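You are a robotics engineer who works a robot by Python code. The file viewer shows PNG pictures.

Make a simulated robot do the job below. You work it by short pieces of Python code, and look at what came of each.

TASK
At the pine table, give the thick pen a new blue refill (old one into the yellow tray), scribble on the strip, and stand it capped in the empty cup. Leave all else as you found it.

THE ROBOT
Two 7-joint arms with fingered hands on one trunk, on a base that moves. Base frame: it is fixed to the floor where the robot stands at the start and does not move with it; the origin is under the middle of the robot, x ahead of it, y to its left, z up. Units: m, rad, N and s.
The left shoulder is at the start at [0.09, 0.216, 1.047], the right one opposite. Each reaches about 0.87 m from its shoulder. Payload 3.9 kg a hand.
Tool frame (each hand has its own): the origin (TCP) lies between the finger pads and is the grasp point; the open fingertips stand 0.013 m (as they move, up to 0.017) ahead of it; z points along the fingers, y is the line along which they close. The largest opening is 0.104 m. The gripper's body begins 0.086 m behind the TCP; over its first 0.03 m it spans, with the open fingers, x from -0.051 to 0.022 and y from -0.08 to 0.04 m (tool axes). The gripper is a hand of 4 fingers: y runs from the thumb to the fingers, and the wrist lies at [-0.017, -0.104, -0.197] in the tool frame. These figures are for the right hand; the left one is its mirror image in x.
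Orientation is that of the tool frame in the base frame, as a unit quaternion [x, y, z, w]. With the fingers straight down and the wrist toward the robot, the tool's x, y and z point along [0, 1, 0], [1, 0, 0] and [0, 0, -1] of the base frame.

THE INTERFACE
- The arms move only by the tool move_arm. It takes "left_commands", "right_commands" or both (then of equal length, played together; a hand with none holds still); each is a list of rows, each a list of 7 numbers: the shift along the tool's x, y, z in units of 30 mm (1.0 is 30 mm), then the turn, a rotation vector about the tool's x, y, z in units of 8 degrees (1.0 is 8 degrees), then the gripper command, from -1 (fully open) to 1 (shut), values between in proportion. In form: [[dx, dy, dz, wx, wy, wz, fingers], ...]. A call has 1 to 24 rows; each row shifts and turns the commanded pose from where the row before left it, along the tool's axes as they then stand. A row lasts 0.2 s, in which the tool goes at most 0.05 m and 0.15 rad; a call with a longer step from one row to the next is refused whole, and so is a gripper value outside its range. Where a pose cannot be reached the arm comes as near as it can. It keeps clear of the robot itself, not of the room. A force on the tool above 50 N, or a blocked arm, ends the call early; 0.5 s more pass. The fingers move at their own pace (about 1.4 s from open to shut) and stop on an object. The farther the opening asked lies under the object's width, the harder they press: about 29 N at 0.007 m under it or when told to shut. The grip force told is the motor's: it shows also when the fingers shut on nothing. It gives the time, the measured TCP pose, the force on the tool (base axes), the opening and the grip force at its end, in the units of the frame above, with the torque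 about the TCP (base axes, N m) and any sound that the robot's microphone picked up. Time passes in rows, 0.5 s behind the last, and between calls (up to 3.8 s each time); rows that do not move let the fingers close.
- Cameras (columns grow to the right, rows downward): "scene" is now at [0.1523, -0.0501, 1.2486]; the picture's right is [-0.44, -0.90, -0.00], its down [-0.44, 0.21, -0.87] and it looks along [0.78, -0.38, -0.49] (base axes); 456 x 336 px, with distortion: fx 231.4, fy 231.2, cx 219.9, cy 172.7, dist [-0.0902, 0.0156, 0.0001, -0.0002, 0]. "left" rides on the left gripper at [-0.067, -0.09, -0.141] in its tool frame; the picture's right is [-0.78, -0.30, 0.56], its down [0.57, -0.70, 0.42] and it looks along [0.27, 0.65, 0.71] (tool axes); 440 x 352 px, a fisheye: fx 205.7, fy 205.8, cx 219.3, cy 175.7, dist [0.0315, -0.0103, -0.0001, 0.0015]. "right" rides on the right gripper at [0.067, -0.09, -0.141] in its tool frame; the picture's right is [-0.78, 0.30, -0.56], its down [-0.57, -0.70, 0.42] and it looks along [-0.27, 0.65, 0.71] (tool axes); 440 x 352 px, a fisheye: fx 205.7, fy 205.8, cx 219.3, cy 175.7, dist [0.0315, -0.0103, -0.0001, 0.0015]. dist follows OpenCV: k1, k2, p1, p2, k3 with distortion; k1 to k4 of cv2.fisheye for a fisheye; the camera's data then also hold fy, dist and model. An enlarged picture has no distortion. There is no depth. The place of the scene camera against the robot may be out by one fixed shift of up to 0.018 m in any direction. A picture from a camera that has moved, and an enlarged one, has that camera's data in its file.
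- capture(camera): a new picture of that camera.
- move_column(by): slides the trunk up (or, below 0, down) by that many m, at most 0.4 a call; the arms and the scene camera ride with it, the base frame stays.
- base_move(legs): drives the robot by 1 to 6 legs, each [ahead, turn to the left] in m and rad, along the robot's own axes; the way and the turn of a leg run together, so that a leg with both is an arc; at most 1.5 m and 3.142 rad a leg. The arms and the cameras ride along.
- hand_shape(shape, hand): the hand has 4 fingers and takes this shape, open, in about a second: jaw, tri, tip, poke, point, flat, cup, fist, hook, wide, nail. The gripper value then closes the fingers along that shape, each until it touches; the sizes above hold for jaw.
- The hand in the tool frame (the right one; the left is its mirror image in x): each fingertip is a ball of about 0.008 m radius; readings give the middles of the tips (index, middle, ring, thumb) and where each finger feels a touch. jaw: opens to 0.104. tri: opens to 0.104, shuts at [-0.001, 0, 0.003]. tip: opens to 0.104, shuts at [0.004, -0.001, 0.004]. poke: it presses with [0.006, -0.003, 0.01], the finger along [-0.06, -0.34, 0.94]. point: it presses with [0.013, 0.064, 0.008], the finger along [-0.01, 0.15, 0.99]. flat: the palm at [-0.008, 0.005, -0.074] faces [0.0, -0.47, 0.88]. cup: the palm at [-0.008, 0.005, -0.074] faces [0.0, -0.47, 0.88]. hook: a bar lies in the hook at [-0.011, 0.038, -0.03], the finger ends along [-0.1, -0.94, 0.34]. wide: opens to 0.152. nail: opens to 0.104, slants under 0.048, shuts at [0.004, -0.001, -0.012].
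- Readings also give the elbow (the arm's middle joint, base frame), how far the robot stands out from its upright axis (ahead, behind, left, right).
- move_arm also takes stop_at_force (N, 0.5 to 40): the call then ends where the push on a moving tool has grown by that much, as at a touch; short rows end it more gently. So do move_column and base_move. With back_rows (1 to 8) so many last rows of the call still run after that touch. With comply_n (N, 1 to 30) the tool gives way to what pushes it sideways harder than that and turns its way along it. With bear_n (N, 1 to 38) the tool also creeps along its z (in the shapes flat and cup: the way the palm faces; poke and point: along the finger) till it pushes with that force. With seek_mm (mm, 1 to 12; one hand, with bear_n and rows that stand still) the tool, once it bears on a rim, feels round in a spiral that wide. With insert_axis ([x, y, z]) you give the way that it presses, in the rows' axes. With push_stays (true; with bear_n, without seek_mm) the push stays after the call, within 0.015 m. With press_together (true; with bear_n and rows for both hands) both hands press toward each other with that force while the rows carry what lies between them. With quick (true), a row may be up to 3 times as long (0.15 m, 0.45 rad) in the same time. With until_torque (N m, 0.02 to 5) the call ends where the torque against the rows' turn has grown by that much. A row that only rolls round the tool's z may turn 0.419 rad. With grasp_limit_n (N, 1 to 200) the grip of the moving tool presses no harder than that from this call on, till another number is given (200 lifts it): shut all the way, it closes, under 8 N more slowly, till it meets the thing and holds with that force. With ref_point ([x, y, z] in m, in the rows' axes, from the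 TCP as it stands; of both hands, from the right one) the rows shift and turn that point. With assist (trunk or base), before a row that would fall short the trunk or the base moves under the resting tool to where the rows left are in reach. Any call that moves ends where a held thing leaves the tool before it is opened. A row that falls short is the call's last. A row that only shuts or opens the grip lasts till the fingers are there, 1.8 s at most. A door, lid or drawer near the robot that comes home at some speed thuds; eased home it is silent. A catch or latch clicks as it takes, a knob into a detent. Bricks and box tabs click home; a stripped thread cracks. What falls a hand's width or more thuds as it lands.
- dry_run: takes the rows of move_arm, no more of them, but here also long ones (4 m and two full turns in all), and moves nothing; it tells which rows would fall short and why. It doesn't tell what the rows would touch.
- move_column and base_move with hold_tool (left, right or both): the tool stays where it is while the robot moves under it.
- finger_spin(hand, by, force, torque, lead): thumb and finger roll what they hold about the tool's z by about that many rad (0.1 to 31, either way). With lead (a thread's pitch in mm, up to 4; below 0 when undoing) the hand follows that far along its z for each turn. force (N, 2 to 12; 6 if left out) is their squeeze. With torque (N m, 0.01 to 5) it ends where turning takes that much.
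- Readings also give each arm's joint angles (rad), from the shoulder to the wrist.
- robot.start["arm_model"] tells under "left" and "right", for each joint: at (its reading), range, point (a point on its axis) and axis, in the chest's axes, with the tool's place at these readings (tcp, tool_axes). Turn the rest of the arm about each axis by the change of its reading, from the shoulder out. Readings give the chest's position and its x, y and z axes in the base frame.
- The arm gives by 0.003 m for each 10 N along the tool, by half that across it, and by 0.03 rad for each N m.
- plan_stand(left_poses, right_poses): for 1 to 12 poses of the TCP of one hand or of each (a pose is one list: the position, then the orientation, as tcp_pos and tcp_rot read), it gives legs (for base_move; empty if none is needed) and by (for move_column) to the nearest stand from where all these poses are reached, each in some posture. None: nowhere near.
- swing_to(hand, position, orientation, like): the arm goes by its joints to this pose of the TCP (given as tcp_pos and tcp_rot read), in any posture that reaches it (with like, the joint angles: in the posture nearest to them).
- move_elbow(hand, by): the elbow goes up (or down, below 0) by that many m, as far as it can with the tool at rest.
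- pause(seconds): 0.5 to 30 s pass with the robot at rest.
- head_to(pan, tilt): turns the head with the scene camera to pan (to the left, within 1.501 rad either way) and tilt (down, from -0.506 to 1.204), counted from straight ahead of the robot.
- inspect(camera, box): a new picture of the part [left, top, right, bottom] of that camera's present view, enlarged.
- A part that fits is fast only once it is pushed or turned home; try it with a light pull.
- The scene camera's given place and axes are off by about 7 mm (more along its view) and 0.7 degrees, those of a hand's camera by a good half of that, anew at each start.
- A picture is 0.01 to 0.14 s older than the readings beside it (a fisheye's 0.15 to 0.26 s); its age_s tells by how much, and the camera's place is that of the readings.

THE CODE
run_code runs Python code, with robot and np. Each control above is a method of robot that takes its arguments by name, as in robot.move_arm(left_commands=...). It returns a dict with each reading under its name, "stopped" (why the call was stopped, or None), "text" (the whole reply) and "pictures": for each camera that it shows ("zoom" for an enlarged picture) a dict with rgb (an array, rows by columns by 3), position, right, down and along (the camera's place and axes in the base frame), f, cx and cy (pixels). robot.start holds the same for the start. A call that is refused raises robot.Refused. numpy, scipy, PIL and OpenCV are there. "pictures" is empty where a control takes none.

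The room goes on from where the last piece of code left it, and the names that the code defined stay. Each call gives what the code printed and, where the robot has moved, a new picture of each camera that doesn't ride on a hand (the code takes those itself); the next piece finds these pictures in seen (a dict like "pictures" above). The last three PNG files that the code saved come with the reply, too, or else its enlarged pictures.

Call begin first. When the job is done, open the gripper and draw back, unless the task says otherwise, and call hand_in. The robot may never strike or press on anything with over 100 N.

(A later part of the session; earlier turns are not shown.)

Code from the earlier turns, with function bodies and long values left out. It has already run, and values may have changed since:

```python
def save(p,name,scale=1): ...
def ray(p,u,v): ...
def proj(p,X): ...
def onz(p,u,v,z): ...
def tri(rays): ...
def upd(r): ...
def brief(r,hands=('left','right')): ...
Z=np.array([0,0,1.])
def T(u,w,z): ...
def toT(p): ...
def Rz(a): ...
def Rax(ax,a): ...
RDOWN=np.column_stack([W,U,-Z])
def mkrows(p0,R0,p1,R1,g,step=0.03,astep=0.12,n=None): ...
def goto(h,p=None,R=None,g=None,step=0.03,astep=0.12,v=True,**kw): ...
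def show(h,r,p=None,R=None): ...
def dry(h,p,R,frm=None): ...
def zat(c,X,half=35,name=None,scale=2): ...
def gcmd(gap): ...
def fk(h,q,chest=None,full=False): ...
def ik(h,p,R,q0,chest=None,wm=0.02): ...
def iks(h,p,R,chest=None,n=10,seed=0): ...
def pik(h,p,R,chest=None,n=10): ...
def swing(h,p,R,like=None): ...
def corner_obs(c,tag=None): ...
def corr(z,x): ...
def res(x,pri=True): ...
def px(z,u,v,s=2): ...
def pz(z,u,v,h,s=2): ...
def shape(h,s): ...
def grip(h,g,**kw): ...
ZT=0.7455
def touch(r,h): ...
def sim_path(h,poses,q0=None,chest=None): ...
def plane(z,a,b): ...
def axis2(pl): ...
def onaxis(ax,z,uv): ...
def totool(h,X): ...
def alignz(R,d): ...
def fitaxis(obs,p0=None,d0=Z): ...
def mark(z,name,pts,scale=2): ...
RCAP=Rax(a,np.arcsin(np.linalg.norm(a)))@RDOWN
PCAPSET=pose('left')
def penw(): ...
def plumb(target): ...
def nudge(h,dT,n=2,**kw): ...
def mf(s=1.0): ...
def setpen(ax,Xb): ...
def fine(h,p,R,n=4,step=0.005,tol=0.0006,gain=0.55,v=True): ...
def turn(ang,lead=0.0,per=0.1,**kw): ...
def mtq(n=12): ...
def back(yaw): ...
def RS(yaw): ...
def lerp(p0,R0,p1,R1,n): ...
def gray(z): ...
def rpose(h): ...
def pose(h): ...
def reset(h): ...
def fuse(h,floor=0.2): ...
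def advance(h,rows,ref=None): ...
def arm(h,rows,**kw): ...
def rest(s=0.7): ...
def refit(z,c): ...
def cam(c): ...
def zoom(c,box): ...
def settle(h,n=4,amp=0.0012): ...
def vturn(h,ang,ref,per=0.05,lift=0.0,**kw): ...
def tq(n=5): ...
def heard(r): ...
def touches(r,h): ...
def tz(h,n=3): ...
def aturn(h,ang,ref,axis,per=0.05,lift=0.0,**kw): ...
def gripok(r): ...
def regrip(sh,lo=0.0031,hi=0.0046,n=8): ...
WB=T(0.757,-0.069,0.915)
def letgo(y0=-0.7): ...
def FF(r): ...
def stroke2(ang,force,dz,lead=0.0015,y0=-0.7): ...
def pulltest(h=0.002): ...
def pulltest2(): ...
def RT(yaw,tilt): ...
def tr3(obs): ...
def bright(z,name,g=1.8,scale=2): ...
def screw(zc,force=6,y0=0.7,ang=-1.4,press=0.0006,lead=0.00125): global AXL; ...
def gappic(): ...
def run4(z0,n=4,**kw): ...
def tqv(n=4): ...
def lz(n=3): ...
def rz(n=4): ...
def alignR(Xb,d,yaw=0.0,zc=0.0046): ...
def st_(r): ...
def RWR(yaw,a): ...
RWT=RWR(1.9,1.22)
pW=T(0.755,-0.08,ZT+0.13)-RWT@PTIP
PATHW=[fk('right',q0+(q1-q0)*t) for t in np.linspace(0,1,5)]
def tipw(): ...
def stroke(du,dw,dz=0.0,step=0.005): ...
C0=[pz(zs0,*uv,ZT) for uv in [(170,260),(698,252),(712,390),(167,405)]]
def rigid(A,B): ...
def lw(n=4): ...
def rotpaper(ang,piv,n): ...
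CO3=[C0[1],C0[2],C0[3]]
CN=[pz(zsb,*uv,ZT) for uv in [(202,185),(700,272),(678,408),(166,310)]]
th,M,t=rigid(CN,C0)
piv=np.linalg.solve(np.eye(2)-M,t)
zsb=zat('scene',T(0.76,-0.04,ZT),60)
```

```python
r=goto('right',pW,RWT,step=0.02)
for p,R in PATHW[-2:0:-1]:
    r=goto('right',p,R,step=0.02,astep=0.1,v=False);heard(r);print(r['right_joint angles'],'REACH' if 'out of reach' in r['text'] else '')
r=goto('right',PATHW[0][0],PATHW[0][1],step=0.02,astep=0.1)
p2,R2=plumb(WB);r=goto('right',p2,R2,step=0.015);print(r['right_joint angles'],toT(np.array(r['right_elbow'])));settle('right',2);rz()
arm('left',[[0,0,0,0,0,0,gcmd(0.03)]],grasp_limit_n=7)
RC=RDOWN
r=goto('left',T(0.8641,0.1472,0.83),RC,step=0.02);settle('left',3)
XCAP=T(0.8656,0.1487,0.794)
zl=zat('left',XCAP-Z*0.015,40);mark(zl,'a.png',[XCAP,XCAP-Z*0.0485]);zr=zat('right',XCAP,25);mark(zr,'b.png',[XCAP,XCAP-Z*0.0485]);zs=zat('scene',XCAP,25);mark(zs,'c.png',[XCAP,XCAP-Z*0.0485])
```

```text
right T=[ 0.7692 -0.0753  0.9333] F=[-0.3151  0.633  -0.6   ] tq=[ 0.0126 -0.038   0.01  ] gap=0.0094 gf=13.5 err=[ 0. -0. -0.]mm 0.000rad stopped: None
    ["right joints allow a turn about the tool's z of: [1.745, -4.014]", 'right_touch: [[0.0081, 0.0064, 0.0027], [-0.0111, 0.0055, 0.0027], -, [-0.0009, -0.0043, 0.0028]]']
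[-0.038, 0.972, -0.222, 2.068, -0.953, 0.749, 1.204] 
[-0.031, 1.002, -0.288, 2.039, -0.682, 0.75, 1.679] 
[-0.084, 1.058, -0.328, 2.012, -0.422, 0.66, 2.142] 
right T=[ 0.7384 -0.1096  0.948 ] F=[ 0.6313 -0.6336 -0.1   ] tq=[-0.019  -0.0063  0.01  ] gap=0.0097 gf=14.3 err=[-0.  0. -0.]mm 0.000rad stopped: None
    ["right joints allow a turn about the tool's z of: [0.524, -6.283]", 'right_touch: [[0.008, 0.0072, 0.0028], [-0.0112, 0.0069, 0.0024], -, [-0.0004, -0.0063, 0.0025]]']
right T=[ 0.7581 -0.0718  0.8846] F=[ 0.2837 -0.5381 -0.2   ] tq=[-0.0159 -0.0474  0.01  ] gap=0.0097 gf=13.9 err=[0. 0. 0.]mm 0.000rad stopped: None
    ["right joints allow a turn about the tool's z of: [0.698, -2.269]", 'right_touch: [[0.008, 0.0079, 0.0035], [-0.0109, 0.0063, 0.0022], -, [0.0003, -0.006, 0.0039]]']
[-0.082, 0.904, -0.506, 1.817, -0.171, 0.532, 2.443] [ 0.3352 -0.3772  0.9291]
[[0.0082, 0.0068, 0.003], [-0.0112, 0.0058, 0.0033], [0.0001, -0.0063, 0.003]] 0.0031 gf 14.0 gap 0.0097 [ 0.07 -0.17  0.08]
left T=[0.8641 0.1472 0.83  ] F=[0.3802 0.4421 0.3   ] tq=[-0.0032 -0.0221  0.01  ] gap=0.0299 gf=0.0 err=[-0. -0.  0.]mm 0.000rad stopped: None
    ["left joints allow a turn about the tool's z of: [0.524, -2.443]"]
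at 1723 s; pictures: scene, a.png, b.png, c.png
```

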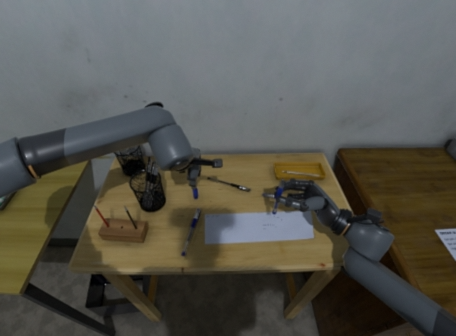

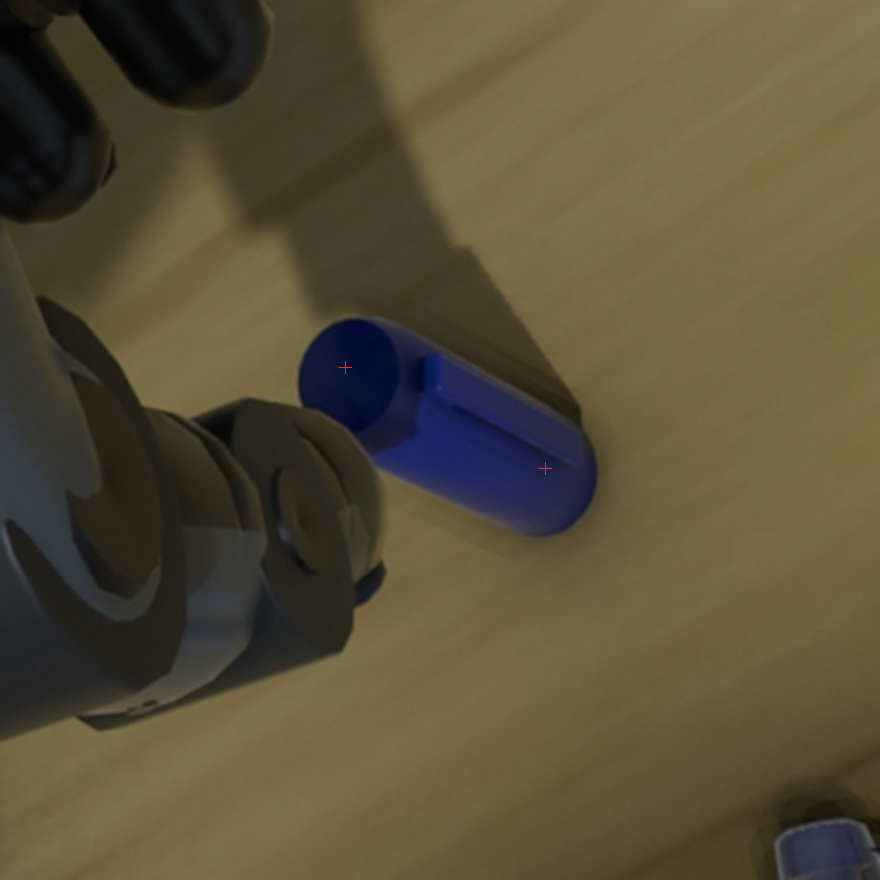

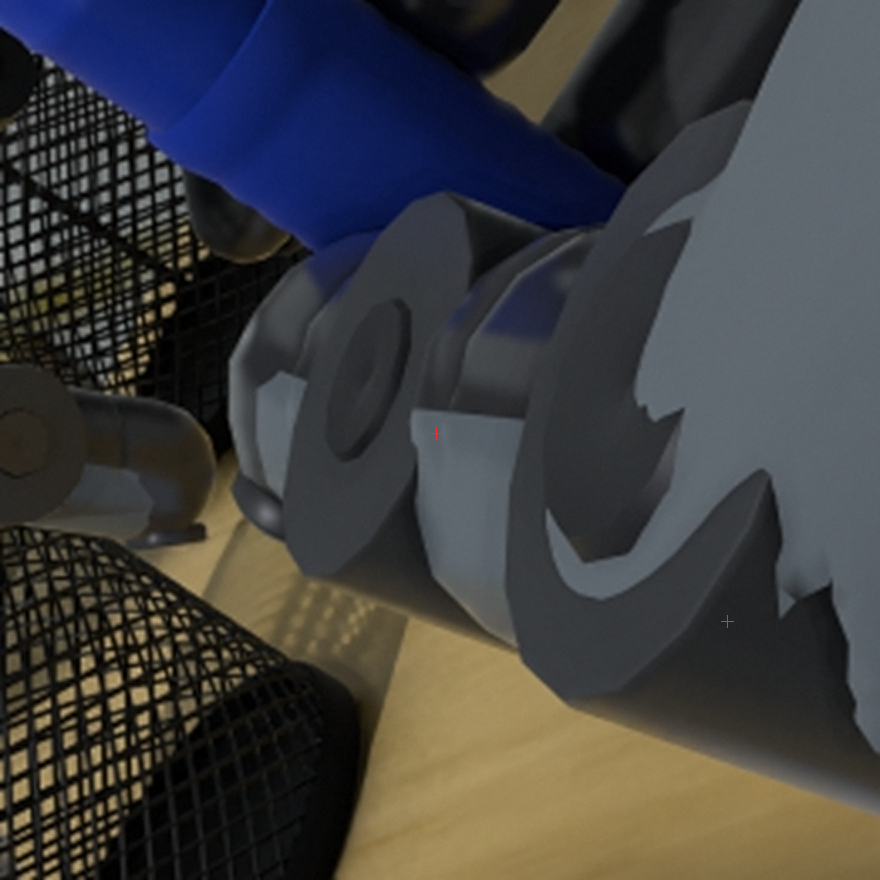

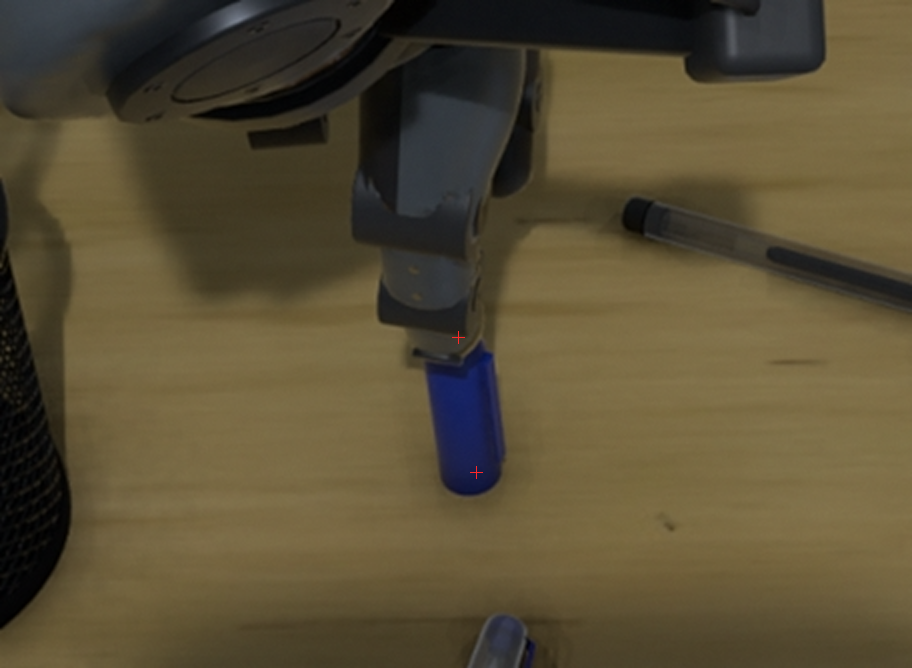

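```python
pc_,Rc_=PCAPSET
goto('left',pc_+Z*0.025,Rc_,step=0.01,astep=0.04)
r=goto('left',pc_+T(-0.0003,0.0003,0),Rc_,step=0.005,stop_at_force=1.5);rest(0.6)
arm('left',[[0,0,0,0,0,0,gcmd(g)] for g in (0.025,0.02,0.017)],grasp_limit_n=7)
arm('left',[[0,0,0,0,0,0,1.0]],grasp_limit_n=7);r=mf(0.8);print(r['left_fingertips'])
r=nudge('left',(0,0,0.02),n=4);heard(r);print(tz('left'))
zl=zat('left',XCAP-Z*0.005,40,'a.png');zs=zat('scene',XCAP,20,'c.png')
```

```text
left T=[0.8651 0.1488 0.8051] F=[-0.3471  0.4117 -0.3   ] tq=[-0.0126  0.0063 -0.03  ] gap=0.0299 gf=0.1 err=[-0. -0.  0.]mm 0.000rad stopped: None
    ["left joints allow a turn about the tool's z of: [0.524, -2.618]"]
left T=[0.8648 0.1491 0.7801] F=[ 0.7594  0.2517 -0.4   ] tq=[-0.0094  0.0285  0.04  ] gap=0.0299 gf=0.0 err=[-0. -0.  0.]mm 0.000rad stopped: None
    ["left joints allow a turn about the tool's z of: [0.524, -2.443]"]
meanF L [0.4082 0.1669 0.14  ] R [0.2628 0.1608 0.02  ] L [0.865  0.149  0.7802] R [ 0.7587 -0.0718  0.8845] gaps 0.0042 0.0096 gf 4.9 14.2
    ['left_touch: [[-0.0038, 0.0064, 0.0048], [0.0073, 0.005, 0.0043], -, [-0.0004, -0.0044, 0.0026]]'] ['right_touch: [[0.008, 0.0067, 0.0029], [-0.0106, 0.006, 0.0031], -, [0.0002, -0.0062, 0.0032]]']
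[[-0.0087, 0.0114, 0.0045], [0.011, 0.0096, 0.0043], [0.0307, -0.0065, -0.0623], [0.0004, -0.0123, 0.0034]]
[[-0.0038  0.0068  0.0041]
 [ 0.0071  0.0047  0.0039]
 [    nan     nan     nan]
 [-0.0002 -0.005   0.0028]]
at 1732 s; pictures: scene, a.png, c.png
```

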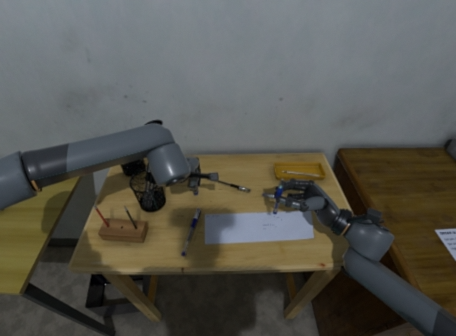

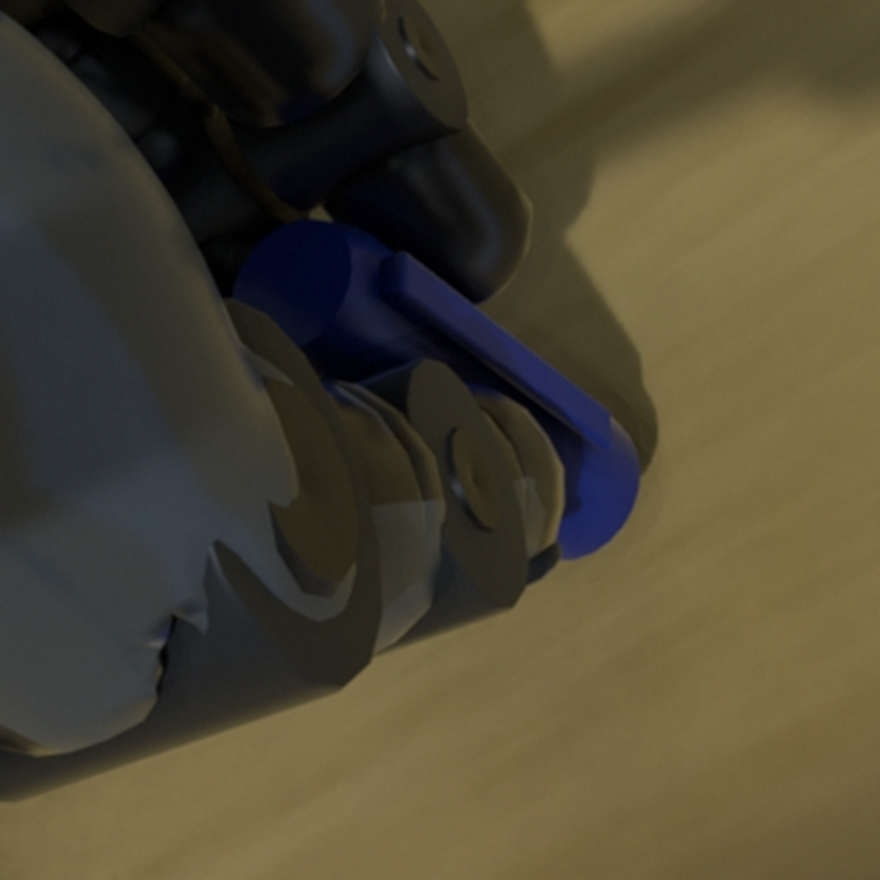

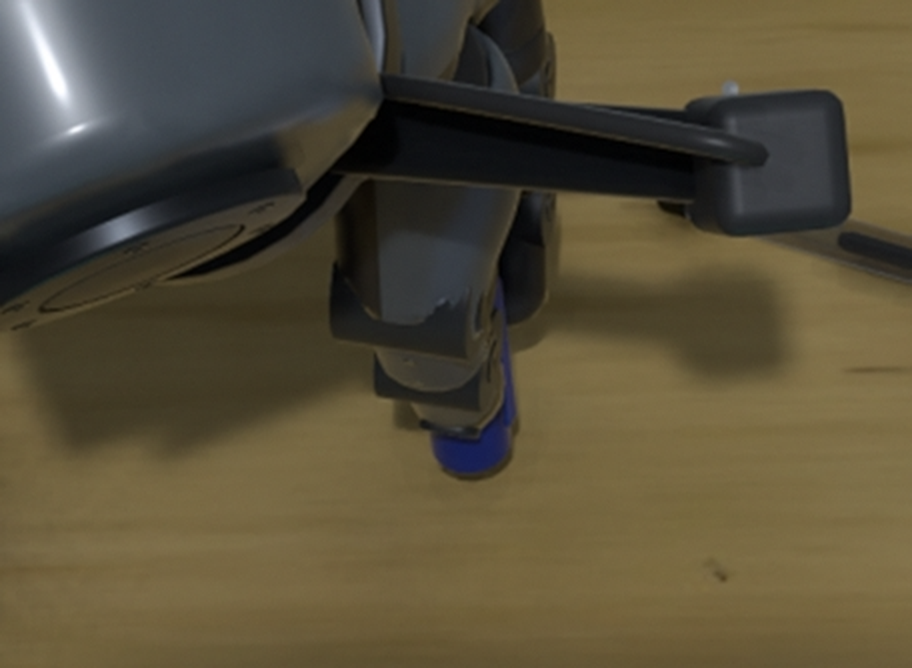

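```python
dcapT=Rc_.T@(-Z);MOUTH=np.array([0.0012,0.0015,0.003])+dcapT*0.0315
RCP=Rz(-0.55)@Rc_
goto('left',T(0.85,0.12,1.0),Rz(-0.2)@Rc_,step=0.025)
b,d=penw()
r=goto('left',b+T(0.001,0.0005,0.038)-RCP@MOUTH,RCP,step=0.02);settle('left',2);mf(0.7)
zl=zat('left',b+Z*0.03,45,'a.png');zr=zat('right',b+Z*0.03,60,'b.png');zs=zat('scene',b+Z*0.01,25,'c.png')
```

```text
left T=[0.85 0.12 1.  ] F=[ 0.4746  0.1573 -0.5   ] tq=[-0.0063  0.019   0.    ] gap=0.006 gf=5.4 err=[ 0.  0. -0.]mm 0.000rad stopped: None
    ["left joints allow a turn about the tool's z of: [0.349, -5.76]", 'left_touch: [[-0.0044, 0.0057, 0.0029], [0.0066, 0.0057, 0.0038], -, [-0.0007, -0.0063, 0.0037]]']
left T=[ 0.7567 -0.0685  0.9874] F=[ 0.0309 -0.4112 -0.6   ] tq=[0.057  0.0189 0.    ] gap=0.0048 gf=5.8 err=[-0. -0. -0.]mm 0.000rad stopped: None
    ["left joints allow a turn about the tool's z of: [0.524, -2.269]", 'left_touch: [[-0.0041, 0.0061, 0.0045], [0.0074, 0.0048, 0.0042], -, [0.0, -0.0055, 0.0034]]']
meanF L [ 0.0789 -0.1108  0.01  ] R [-0.1039  0.25   -0.33  ] L [ 0.7562 -0.0688  0.987 ] R [ 0.7587 -0.0718  0.8845] gaps 0.0057 0.0093 gf 7.5 14.4
    ['left_touch: [[-0.0043, 0.0058, 0.0025], [0.0071, 0.0054, 0.0043], -, [0.0005, -0.0059, 0.0032]]'] ['right_touch: [[0.0084, 0.0074, 0.0033], [-0.0116, 0.0061, 0.0025], -, [0.0001, -0.0059, 0.0027]]']
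at 1740 s; pictures: scene, a.png, b.png, c.png
```

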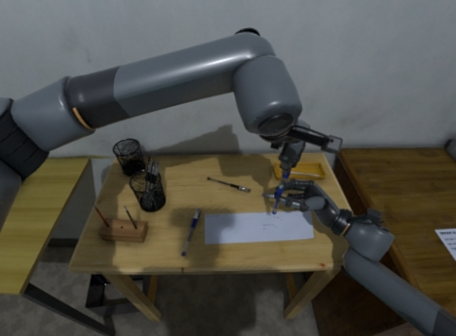

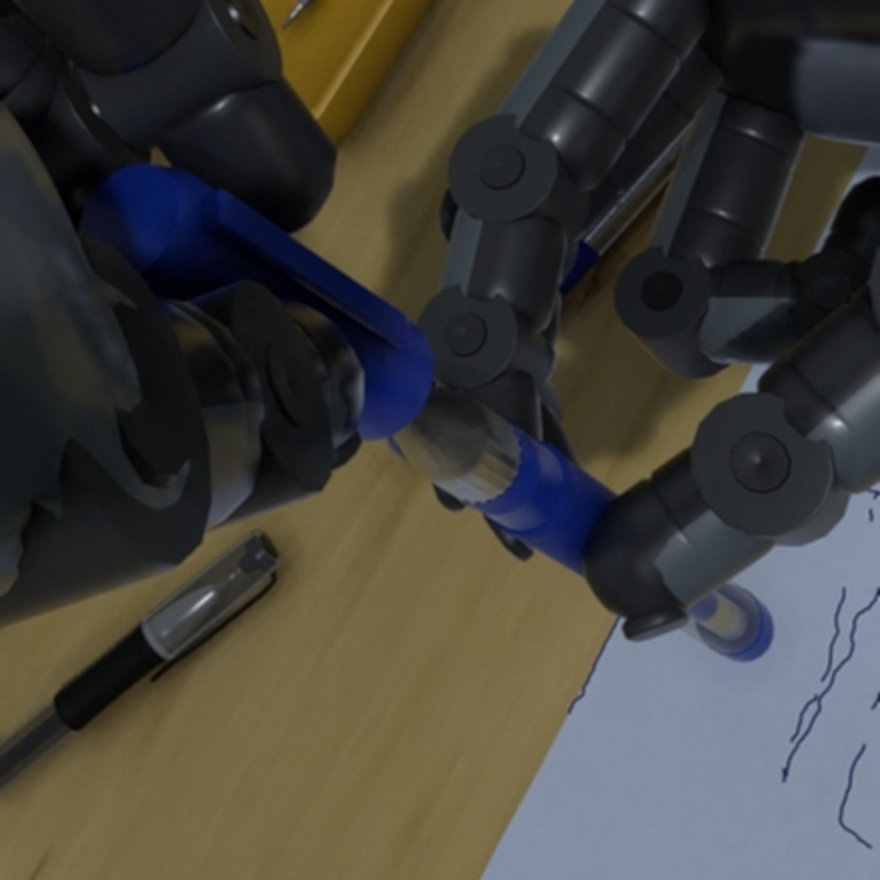

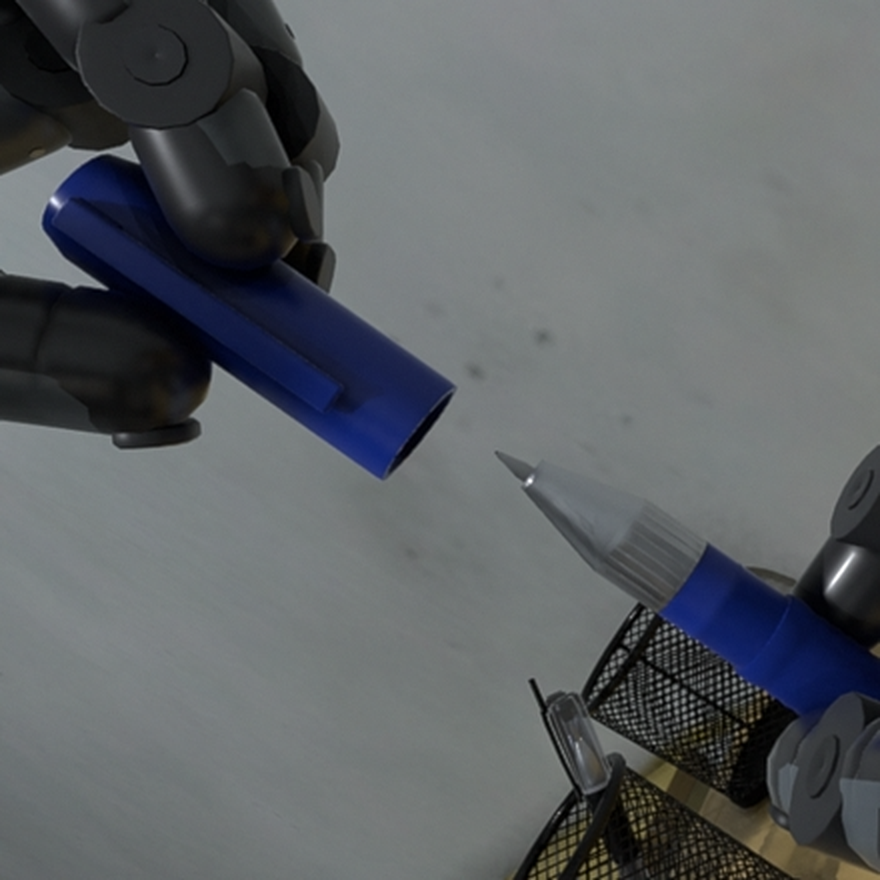

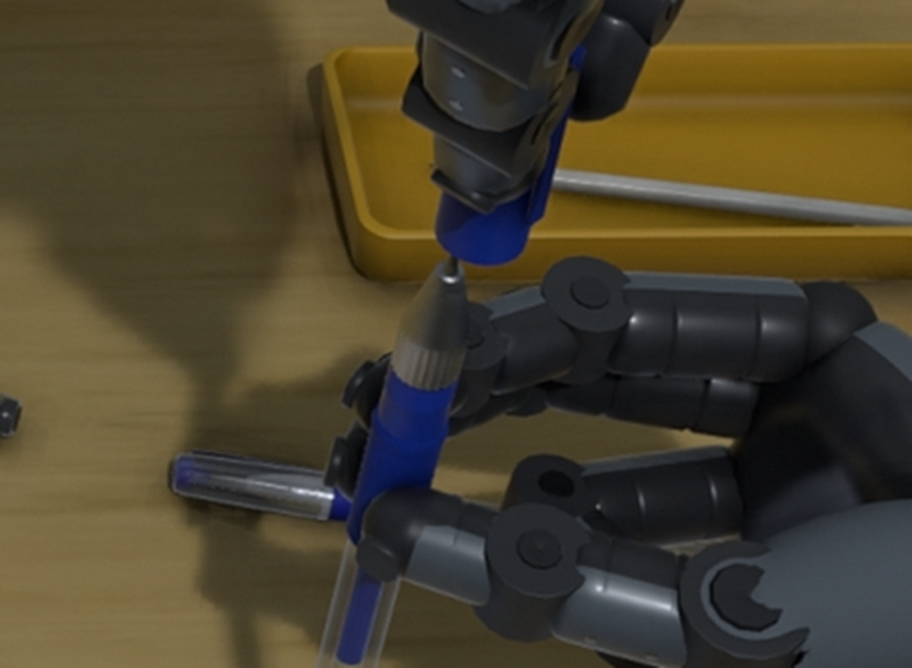

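```python
axp=fitaxis([(zr,(496,451),1),(zr,(684,577),1),(zr,(765,636),1),(zl,(475,458),1),(zl,(740,625),1)],p0=b)
axc=fitaxis([(zr,(420,433),1),(zr,(73,190),1),(zl,(380,380),1),(zl,(135,215),1)],p0=b+Z*0.04)
Xm=onaxis(axc,zr,(420,433));Xb=onaxis(axp,zr,(684,577))
Xm3,e=tr3([(zr,(420,433)),(zl,(380,380)),(zs,(482,228))]);Xb3,e2=tr3([(zr,(684,577)),(zl,(475,458)),(zs,(421,370))])
print(toT(Xm-Xb)*1000,toT(Xm3-Xb3)*1000,e,e2)
p,R=pose('left');MOUTH=R.T@(Xm-p)
a=np.cross(axc[1],axp[1]);print('angle',np.degrees(np.linalg.norm(a)));R2=Rax(a,np.arcsin(np.linalg.norm(a)))@R
off=((Xm3-Xb3)-(Xm-Xb))*0.5;off[2]=0
tgt=Xb+axp[1]*0.034-off
goto('left',tgt-R2@MOUTH,R2,step=0.002,astep=0.02);rest(0.5)
r=nudge('left',toT(-axp[1]*0.018),n=8,stop_at_force=1.5);heard(r);mf(0.7)
zl=zat('left',b+Z*0.015,40,'a.png');zr=zat('right',b+Z*0.015,50,'b.png');zs=zat('scene',b+Z*0.01,20,'c.png')
```

```text
axis [ 0.7578 -0.0674  0.9149] [0.0178 0.0021 0.9998] res mm [ 0.07 -0.23  0.16  0.    0.  ]
axis [ 0.7533 -0.069   0.9549] [ 0.0282 -0.0093  0.9996] res mm [ 0. -0. -0.  0.]
[-4.5676 -1.5701 37.9628] [-5.2207 -1.9454 38.9351] [1.9 2.3 0.6] [1.8 3.6 2. ]
angle 0.8844988177661198
left T=[ 0.7613 -0.0665  0.983 ] F=[ 0.6319 -0.3173  0.    ] tq=[-0.0126  0.0063  0.    ] gap=0.0057 gf=7.4 err=[ 0.  0. -0.]mm 0.000rad stopped: None
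    ["left joints allow a turn about the tool's z of: [0.524, -2.269]", 'left_touch: [[-0.0039, 0.0064, 0.003], [0.0073, 0.0055, 0.0041], -, [0.0001, -0.006, 0.0024]]']
meanF L [-0.1801  0.0667 -0.22  ] R [-0.3887  0.1556 -0.17  ] L [ 0.7609 -0.0666  0.9651] R [ 0.7587 -0.0718  0.8845] gaps 0.0057 0.0093 gf 7.0 13.9
    ['left_touch: [[-0.0046, 0.0066, 0.0032], [0.0072, 0.0045, 0.0044], -, [-0.0001, -0.0062, 0.0028]]'] ['right_touch: [[0.008, 0.0076, 0.0031], [-0.0114, 0.0055, 0.0027], -, [-0.0003, -0.0067, 0.0028]]']
at 1745 s; pictures: scene, a.png, b.png, c.png
```

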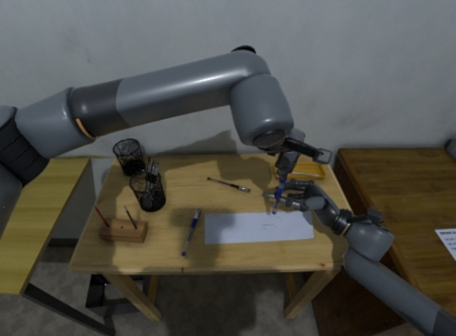

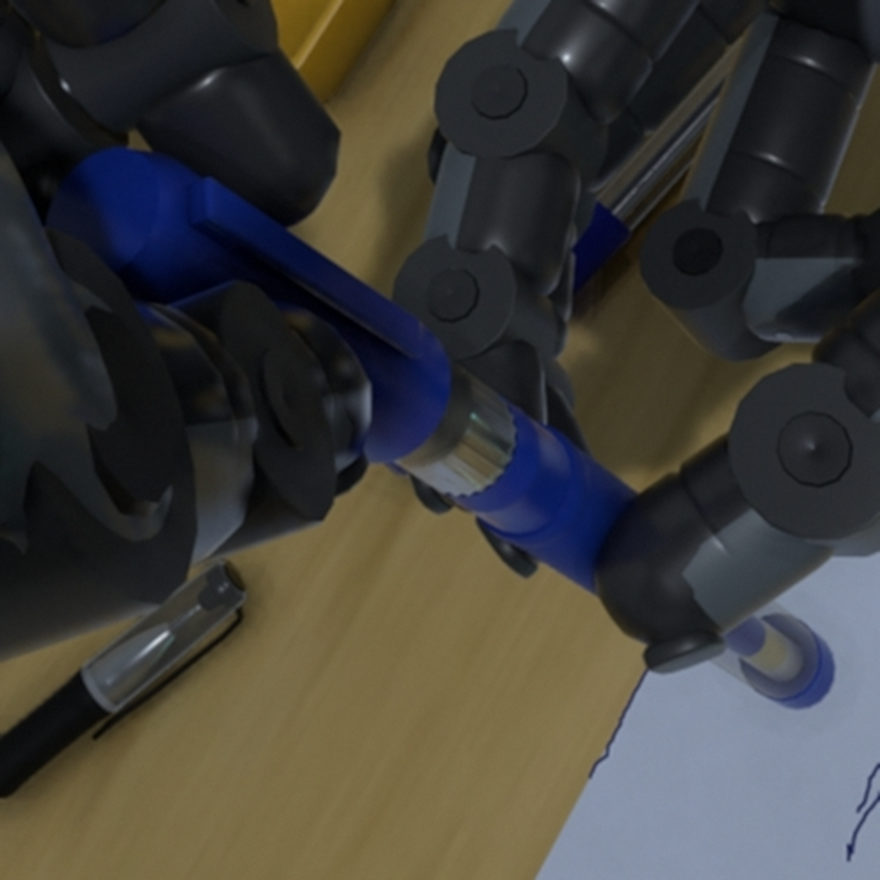

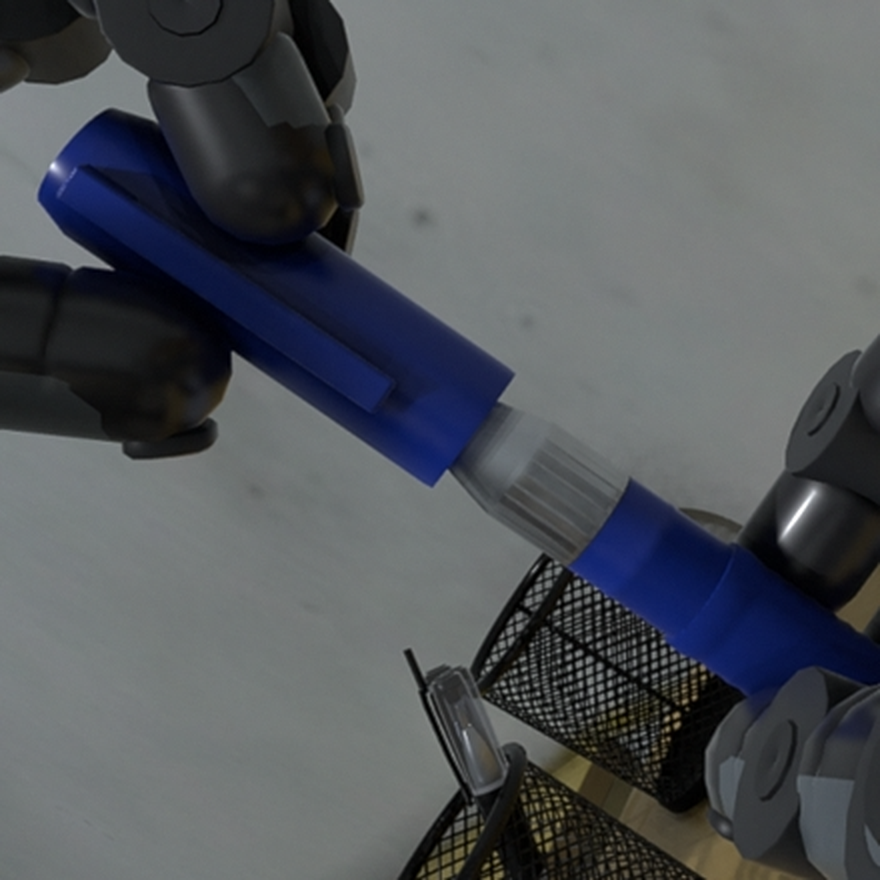

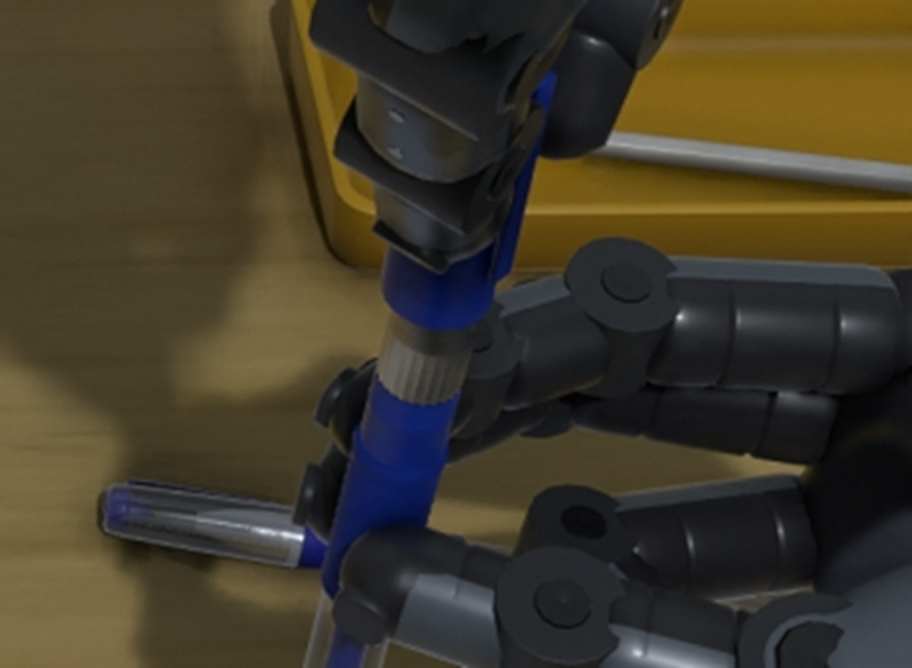

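```python
dd=-axp[1]
r=nudge('left',toT(dd*0.016),n=8,stop_at_force=2);heard(r);r=mf(0.7)
if True:
    r=nudge('left',toT(dd*0.014),n=14,stop_at_force=2);heard(r);r=mf(0.7)
zr=zat('right',b,50,'b.png');zs=zat('scene',b,20,'c.png')
```

```text
meanF L [-0.702  -0.0114  0.3   ] R [ 0.4304  0.1953 -0.74  ] L [ 0.7605 -0.0667  0.9492] R [ 0.7587 -0.0718  0.8845] gaps 0.0051 0.0093 gf 6.8 14.3
    ['left_touch: [[-0.0037, 0.0063, 0.0038], [0.0073, 0.0041, 0.0026], -, [-0.0004, -0.0057, 0.0033]]'] ['right_touch: [[0.0075, 0.0066, 0.0032], [-0.0114, 0.0059, 0.0029], -, [-0.0002, -0.0063, 0.0022]]']
meanF L [-0.0536  0.0665  0.25  ] R [ 0.1366  0.3508 -0.36  ] L [ 0.7602 -0.0668  0.9352] R [ 0.7587 -0.0718  0.8845] gaps 0.0038 0.0093 gf 6.8 14.1
    ['left_touch: [[-0.0045, 0.006, 0.0039], [0.0068, 0.0052, 0.0041], -, [0.0001, -0.0067, 0.0038]]'] ['right_touch: [[0.0085, 0.0071, 0.0026], [-0.0118, 0.0061, 0.0029], -, [0.0008, -0.0061, 0.0031]]']
at 1751 s; pictures: scene, b.png, c.png
```

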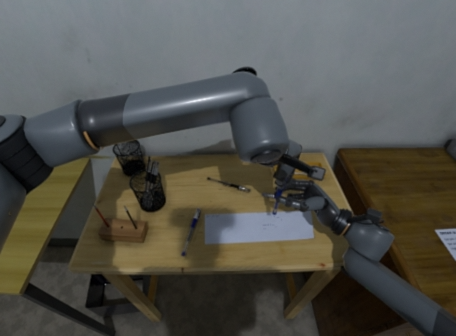

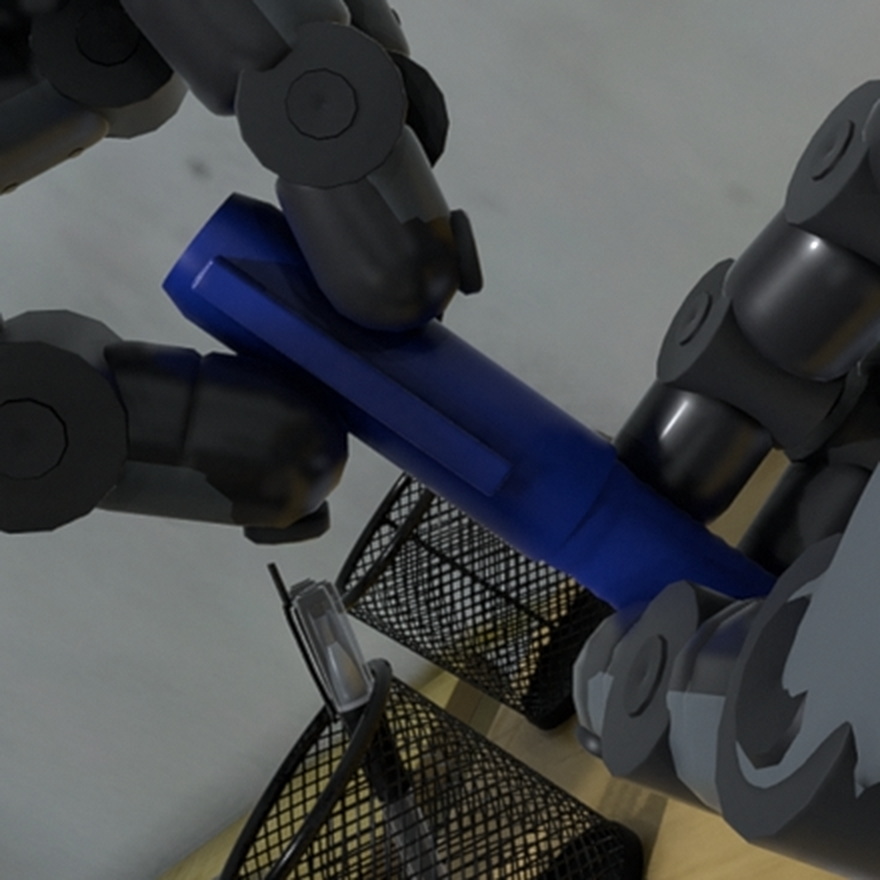

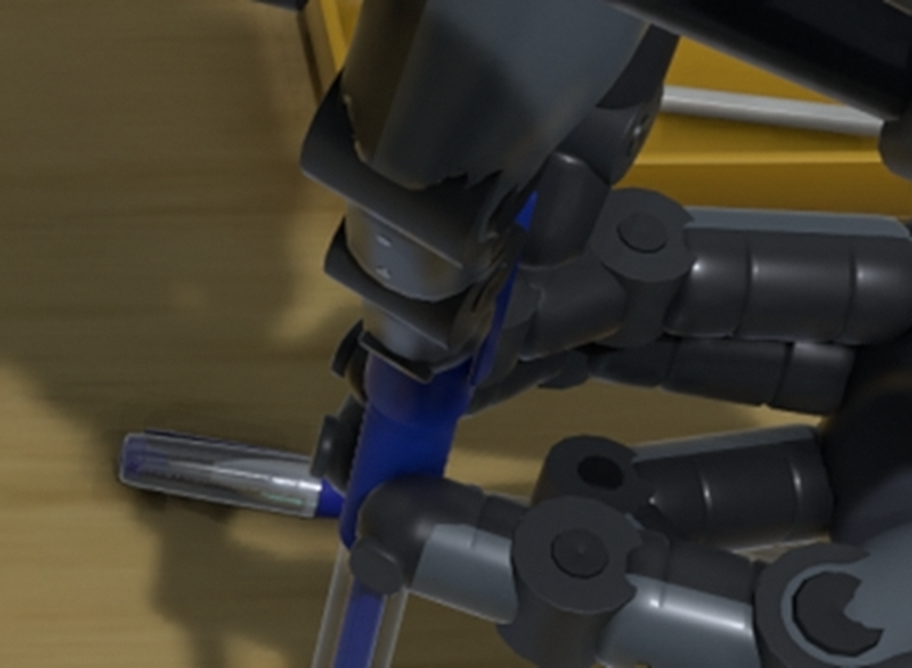

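```python
arm('left',[[0,0,0,0,0,0,1.0]],grasp_limit_n=13);r=mf(0.7)
clicked=False
for k in range(12):
    r=nudge('left',toT(dd*0.0006),n=1);h1=[l for l in r['text'].split('\n') if 'heard' in l]
    r=rest(0.6);h1+=[l for l in r['text'].split('\n') if 'heard' in l];F=FF(r)
    print(k,F.round(2),h1,touches(r,'left'),touches(r,'right'))
    if h1: clicked=True;break
    tr_=touches(r,'right')
    if F[2]>9 or any(tr_[i] is None for i in(0,1,3)) or np.linalg.norm(F[:2])>2.5: break
zr=zat('right',b,50,'b.png');zs=zat('scene',b,20,'c.png')
```

```text
meanF L [-0.4302 -0.1004 -0.11  ] R [ 0.082  -0.1519 -0.32  ] L [ 0.7602 -0.0668  0.9352] R [ 0.7587 -0.0718  0.8845] gaps 0.0055 0.0092 gf 12.6 14.3
    ['left_touch: [[-0.0048, 0.0069, 0.0034], [0.0067, 0.0057, 0.0028], -, [0.0008, -0.0055, 0.0042]]'] ['right_touch: [[0.0081, 0.0077, 0.0025], [-0.0111, 0.0053, 0.0027], -, [0.0004, -0.006, 0.003]]']
0 [-0.38  0.22  0.1 ] [] [[-0.0039, 0.0069, 0.0029], [0.0065, 0.005, 0.0025], None, [-0.0005, -0.005, 0.0031]] [[0.0089, 0.0068, 0.0031], [-0.0102, 0.006, 0.0031], None, [0.0006, -0.0056, 0.0027]]
1 [-0.73 -0.12  0.66] [] [[-0.0039, 0.0068, 0.0032], [0.0071, 0.0049, 0.003], None, [-0.0007, -0.0046, 0.0029]] [[0.0078, 0.0072, 0.0027], [-0.0107, 0.0067, 0.003], None, [-0.0011, -0.006, 0.0026]]
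2 [-0.7   0.17  2.  ] [] [[-0.0045, 0.0061, 0.0032], [0.0071, 0.0046, 0.0026], None, [0.0001, -0.0052, 0.0022]] [[0.0077, 0.007, 0.0035], [-0.0108, 0.0056, 0.0038], None, [-0.0015, -0.0066, 0.0026]]
3 [-0.73  0.1   2.66] [] [[-0.0043, 0.0074, 0.0029], [0.0068, 0.0063, 0.004], None, [-0.0002, -0.0053, 0.0026]] [[0.0077, 0.0074, 0.003], [-0.0106, 0.0053, 0.0031], None, [-0.0014, -0.006, 0.0036]]
4 [-0.64 -0.14  2.82] [] [[-0.0042, 0.0069, 0.0033], [0.0072, 0.005, 0.0037], None, [0.0012, -0.0052, 0.0032]] [[0.0078, 0.0068, 0.0034], [-0.0112, 0.0058, 0.0036], None, [-0.0009, -0.0062, 0.0027]]
5 [-0.99  0.01  3.1 ] [] [[-0.0039, 0.0072, 0.0036], [0.0072, 0.0053, 0.004], None, [0.0003, -0.0057, 0.0022]] [[0.0075, 0.0067, 0.0029], [-0.0114, 0.0057, 0.0028], None, [-0.0009, -0.0062, 0.003]]
6 [-0.4  -0.14  4.04] [] [[-0.0043, 0.0068, 0.0032], [0.0062, 0.0049, 0.0033], None, [-0.0008, -0.0054, 0.0028]] [[0.0083, 0.0079, 0.0027], [-0.0109, 0.0056, 0.0026], None, [-0.0001, -0.0065, 0.0021]]
7 [-0.51  0.12  4.34] [] [[-0.0045, 0.0069, 0.003], [0.0075, 0.0051, 0.0027], None, [-0.0002, -0.0047, 0.0029]] [[0.0078, 0.0073, 0.0033], [-0.0115, 0.0061, 0.0032], None, [0.0003, -0.0064, 0.0029]]
8 [-0.4   0.14  5.58] [] [[-0.0041, 0.0074, 0.0029], [0.0075, 0.0053, 0.0038], None, [0.0002, -0.005, 0.0044]] [[0.0084, 0.0067, 0.0027], [-0.0112, 0.0057, 0.0027], None, [-0.0007, -0.0061, 0.0032]]
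9 [-0.56  0.35  6.38] [] [[-0.0042, 0.0069, 0.0027], [0.0069, 0.0054, 0.004], None, [0.0006, -0.0059, 0.0037]] [[0.0075, 0.0067, 0.0034], [-0.0114, 0.006, 0.0025], None, [-0.0012, -0.0069, 0.0032]]
10 [-0.28  0.41  6.12] [] [[-0.0041, 0.007, 0.0031], [0.0068, 0.0054, 0.0042], None, [-0.0003, -0.0041, 0.0035]] [[0.0072, 0.007, 0.0034], [-0.0109, 0.0061, 0.0026], None, [-0.0004, -0.0064, 0.0039]]
11 [-0.72  0.66  7.28] [] [[-0.0038, 0.0071, 0.0033], [0.0068, 0.0052, 0.003], None, [0.0002, -0.0049, 0.0033]] [[0.008, 0.0072, 0.0033], [-0.0107, 0.0059, 0.0037], None, [-0.001, -0.0062, 0.0031]]
at 1764 s; pictures: scene, b.png, c.png
```

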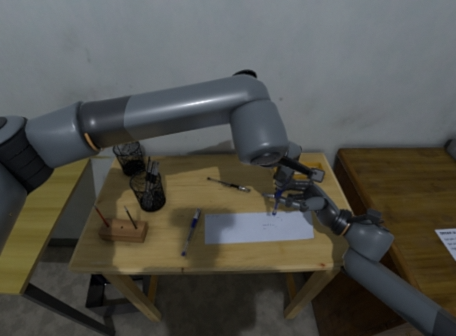

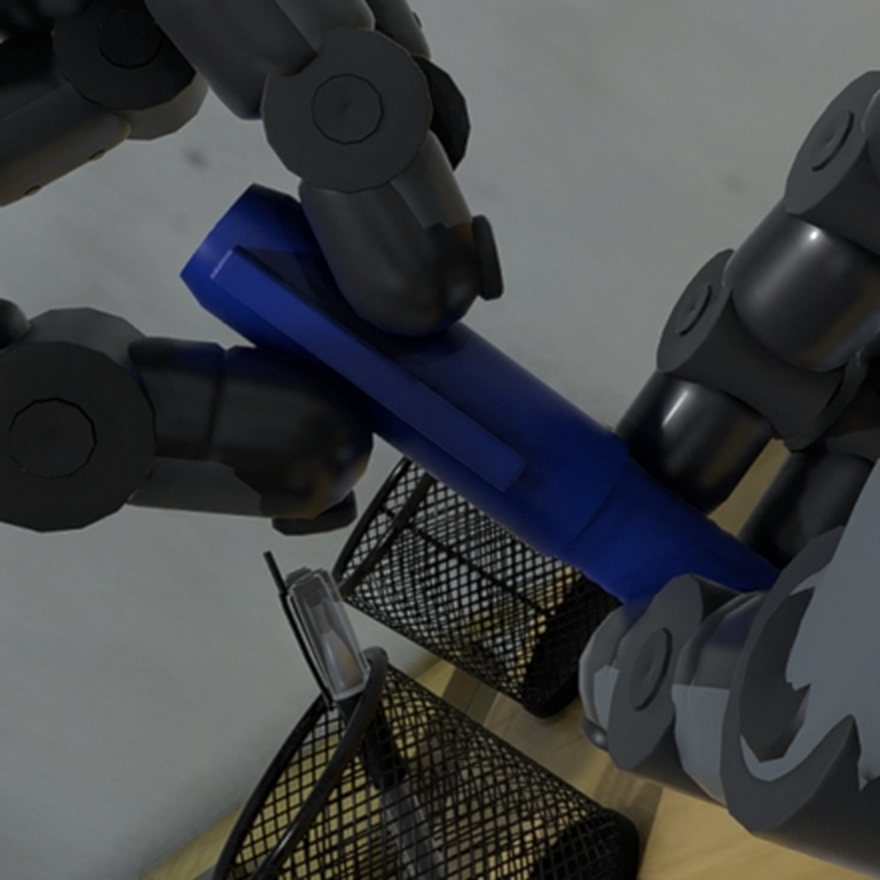

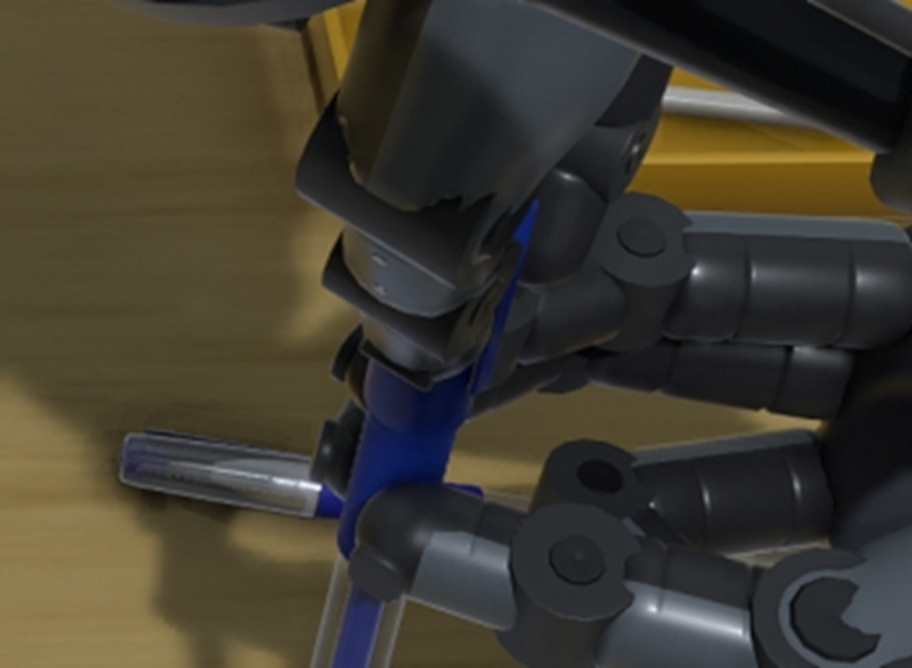

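```python
nudge('left',(-0.0004,0.0002,0),n=1)
for k in range(12):
    r=nudge('left',toT(dd*0.0007),n=1);h1=[l for l in r['text'].split('\n') if 'heard' in l]
    r=rest(0.6);h1+=[l for l in r['text'].split('\n') if 'heard' in l];F=FF(r)
    print(k,F.round(2),h1,touches(r,'left'),touches(r,'right'))
    if h1: clicked=True;break
    tr_=touches(r,'right')
    if F[2]>14 or any(tr_[i] is None for i in(0,1,3)) or np.linalg.norm(F[:2])>2.5: break
zr=zat('right',b,50,'b.png');zs=zat('scene',b,20,'c.png')
```

```text
0 [-0.91  0.45  7.94] [] [[-0.0036, 0.0071, 0.0038], [0.0067, 0.0055, 0.0026], None, [-0.0001, -0.0057, 0.0035]] [[0.0074, 0.0073, 0.0034], [-0.0117, 0.0067, 0.0029], None, [-0.0008, -0.006, 0.0025]]
1 [-0.78  0.26  8.06] [] [[-0.0033, 0.0073, 0.0028], [0.0079, 0.005, 0.0025], None, [0.0001, -0.005, 0.0035]] [[0.0074, 0.0071, 0.0021], [-0.0111, 0.0065, 0.0022], None, [-0.0011, -0.0056, 0.0032]]
2 [-0.94  0.55  9.56] ['heard: snap'] [[-0.0033, 0.0071, 0.0029], [0.0074, 0.0051, 0.0031], None, [0.0002, -0.0056, 0.0033]] [[0.0079, 0.007, 0.0025], [-0.0111, 0.0062, 0.003], None, [-0.0006, -0.0064, 0.003]]
at 1768 s; pictures: scene, b.png, c.png
```

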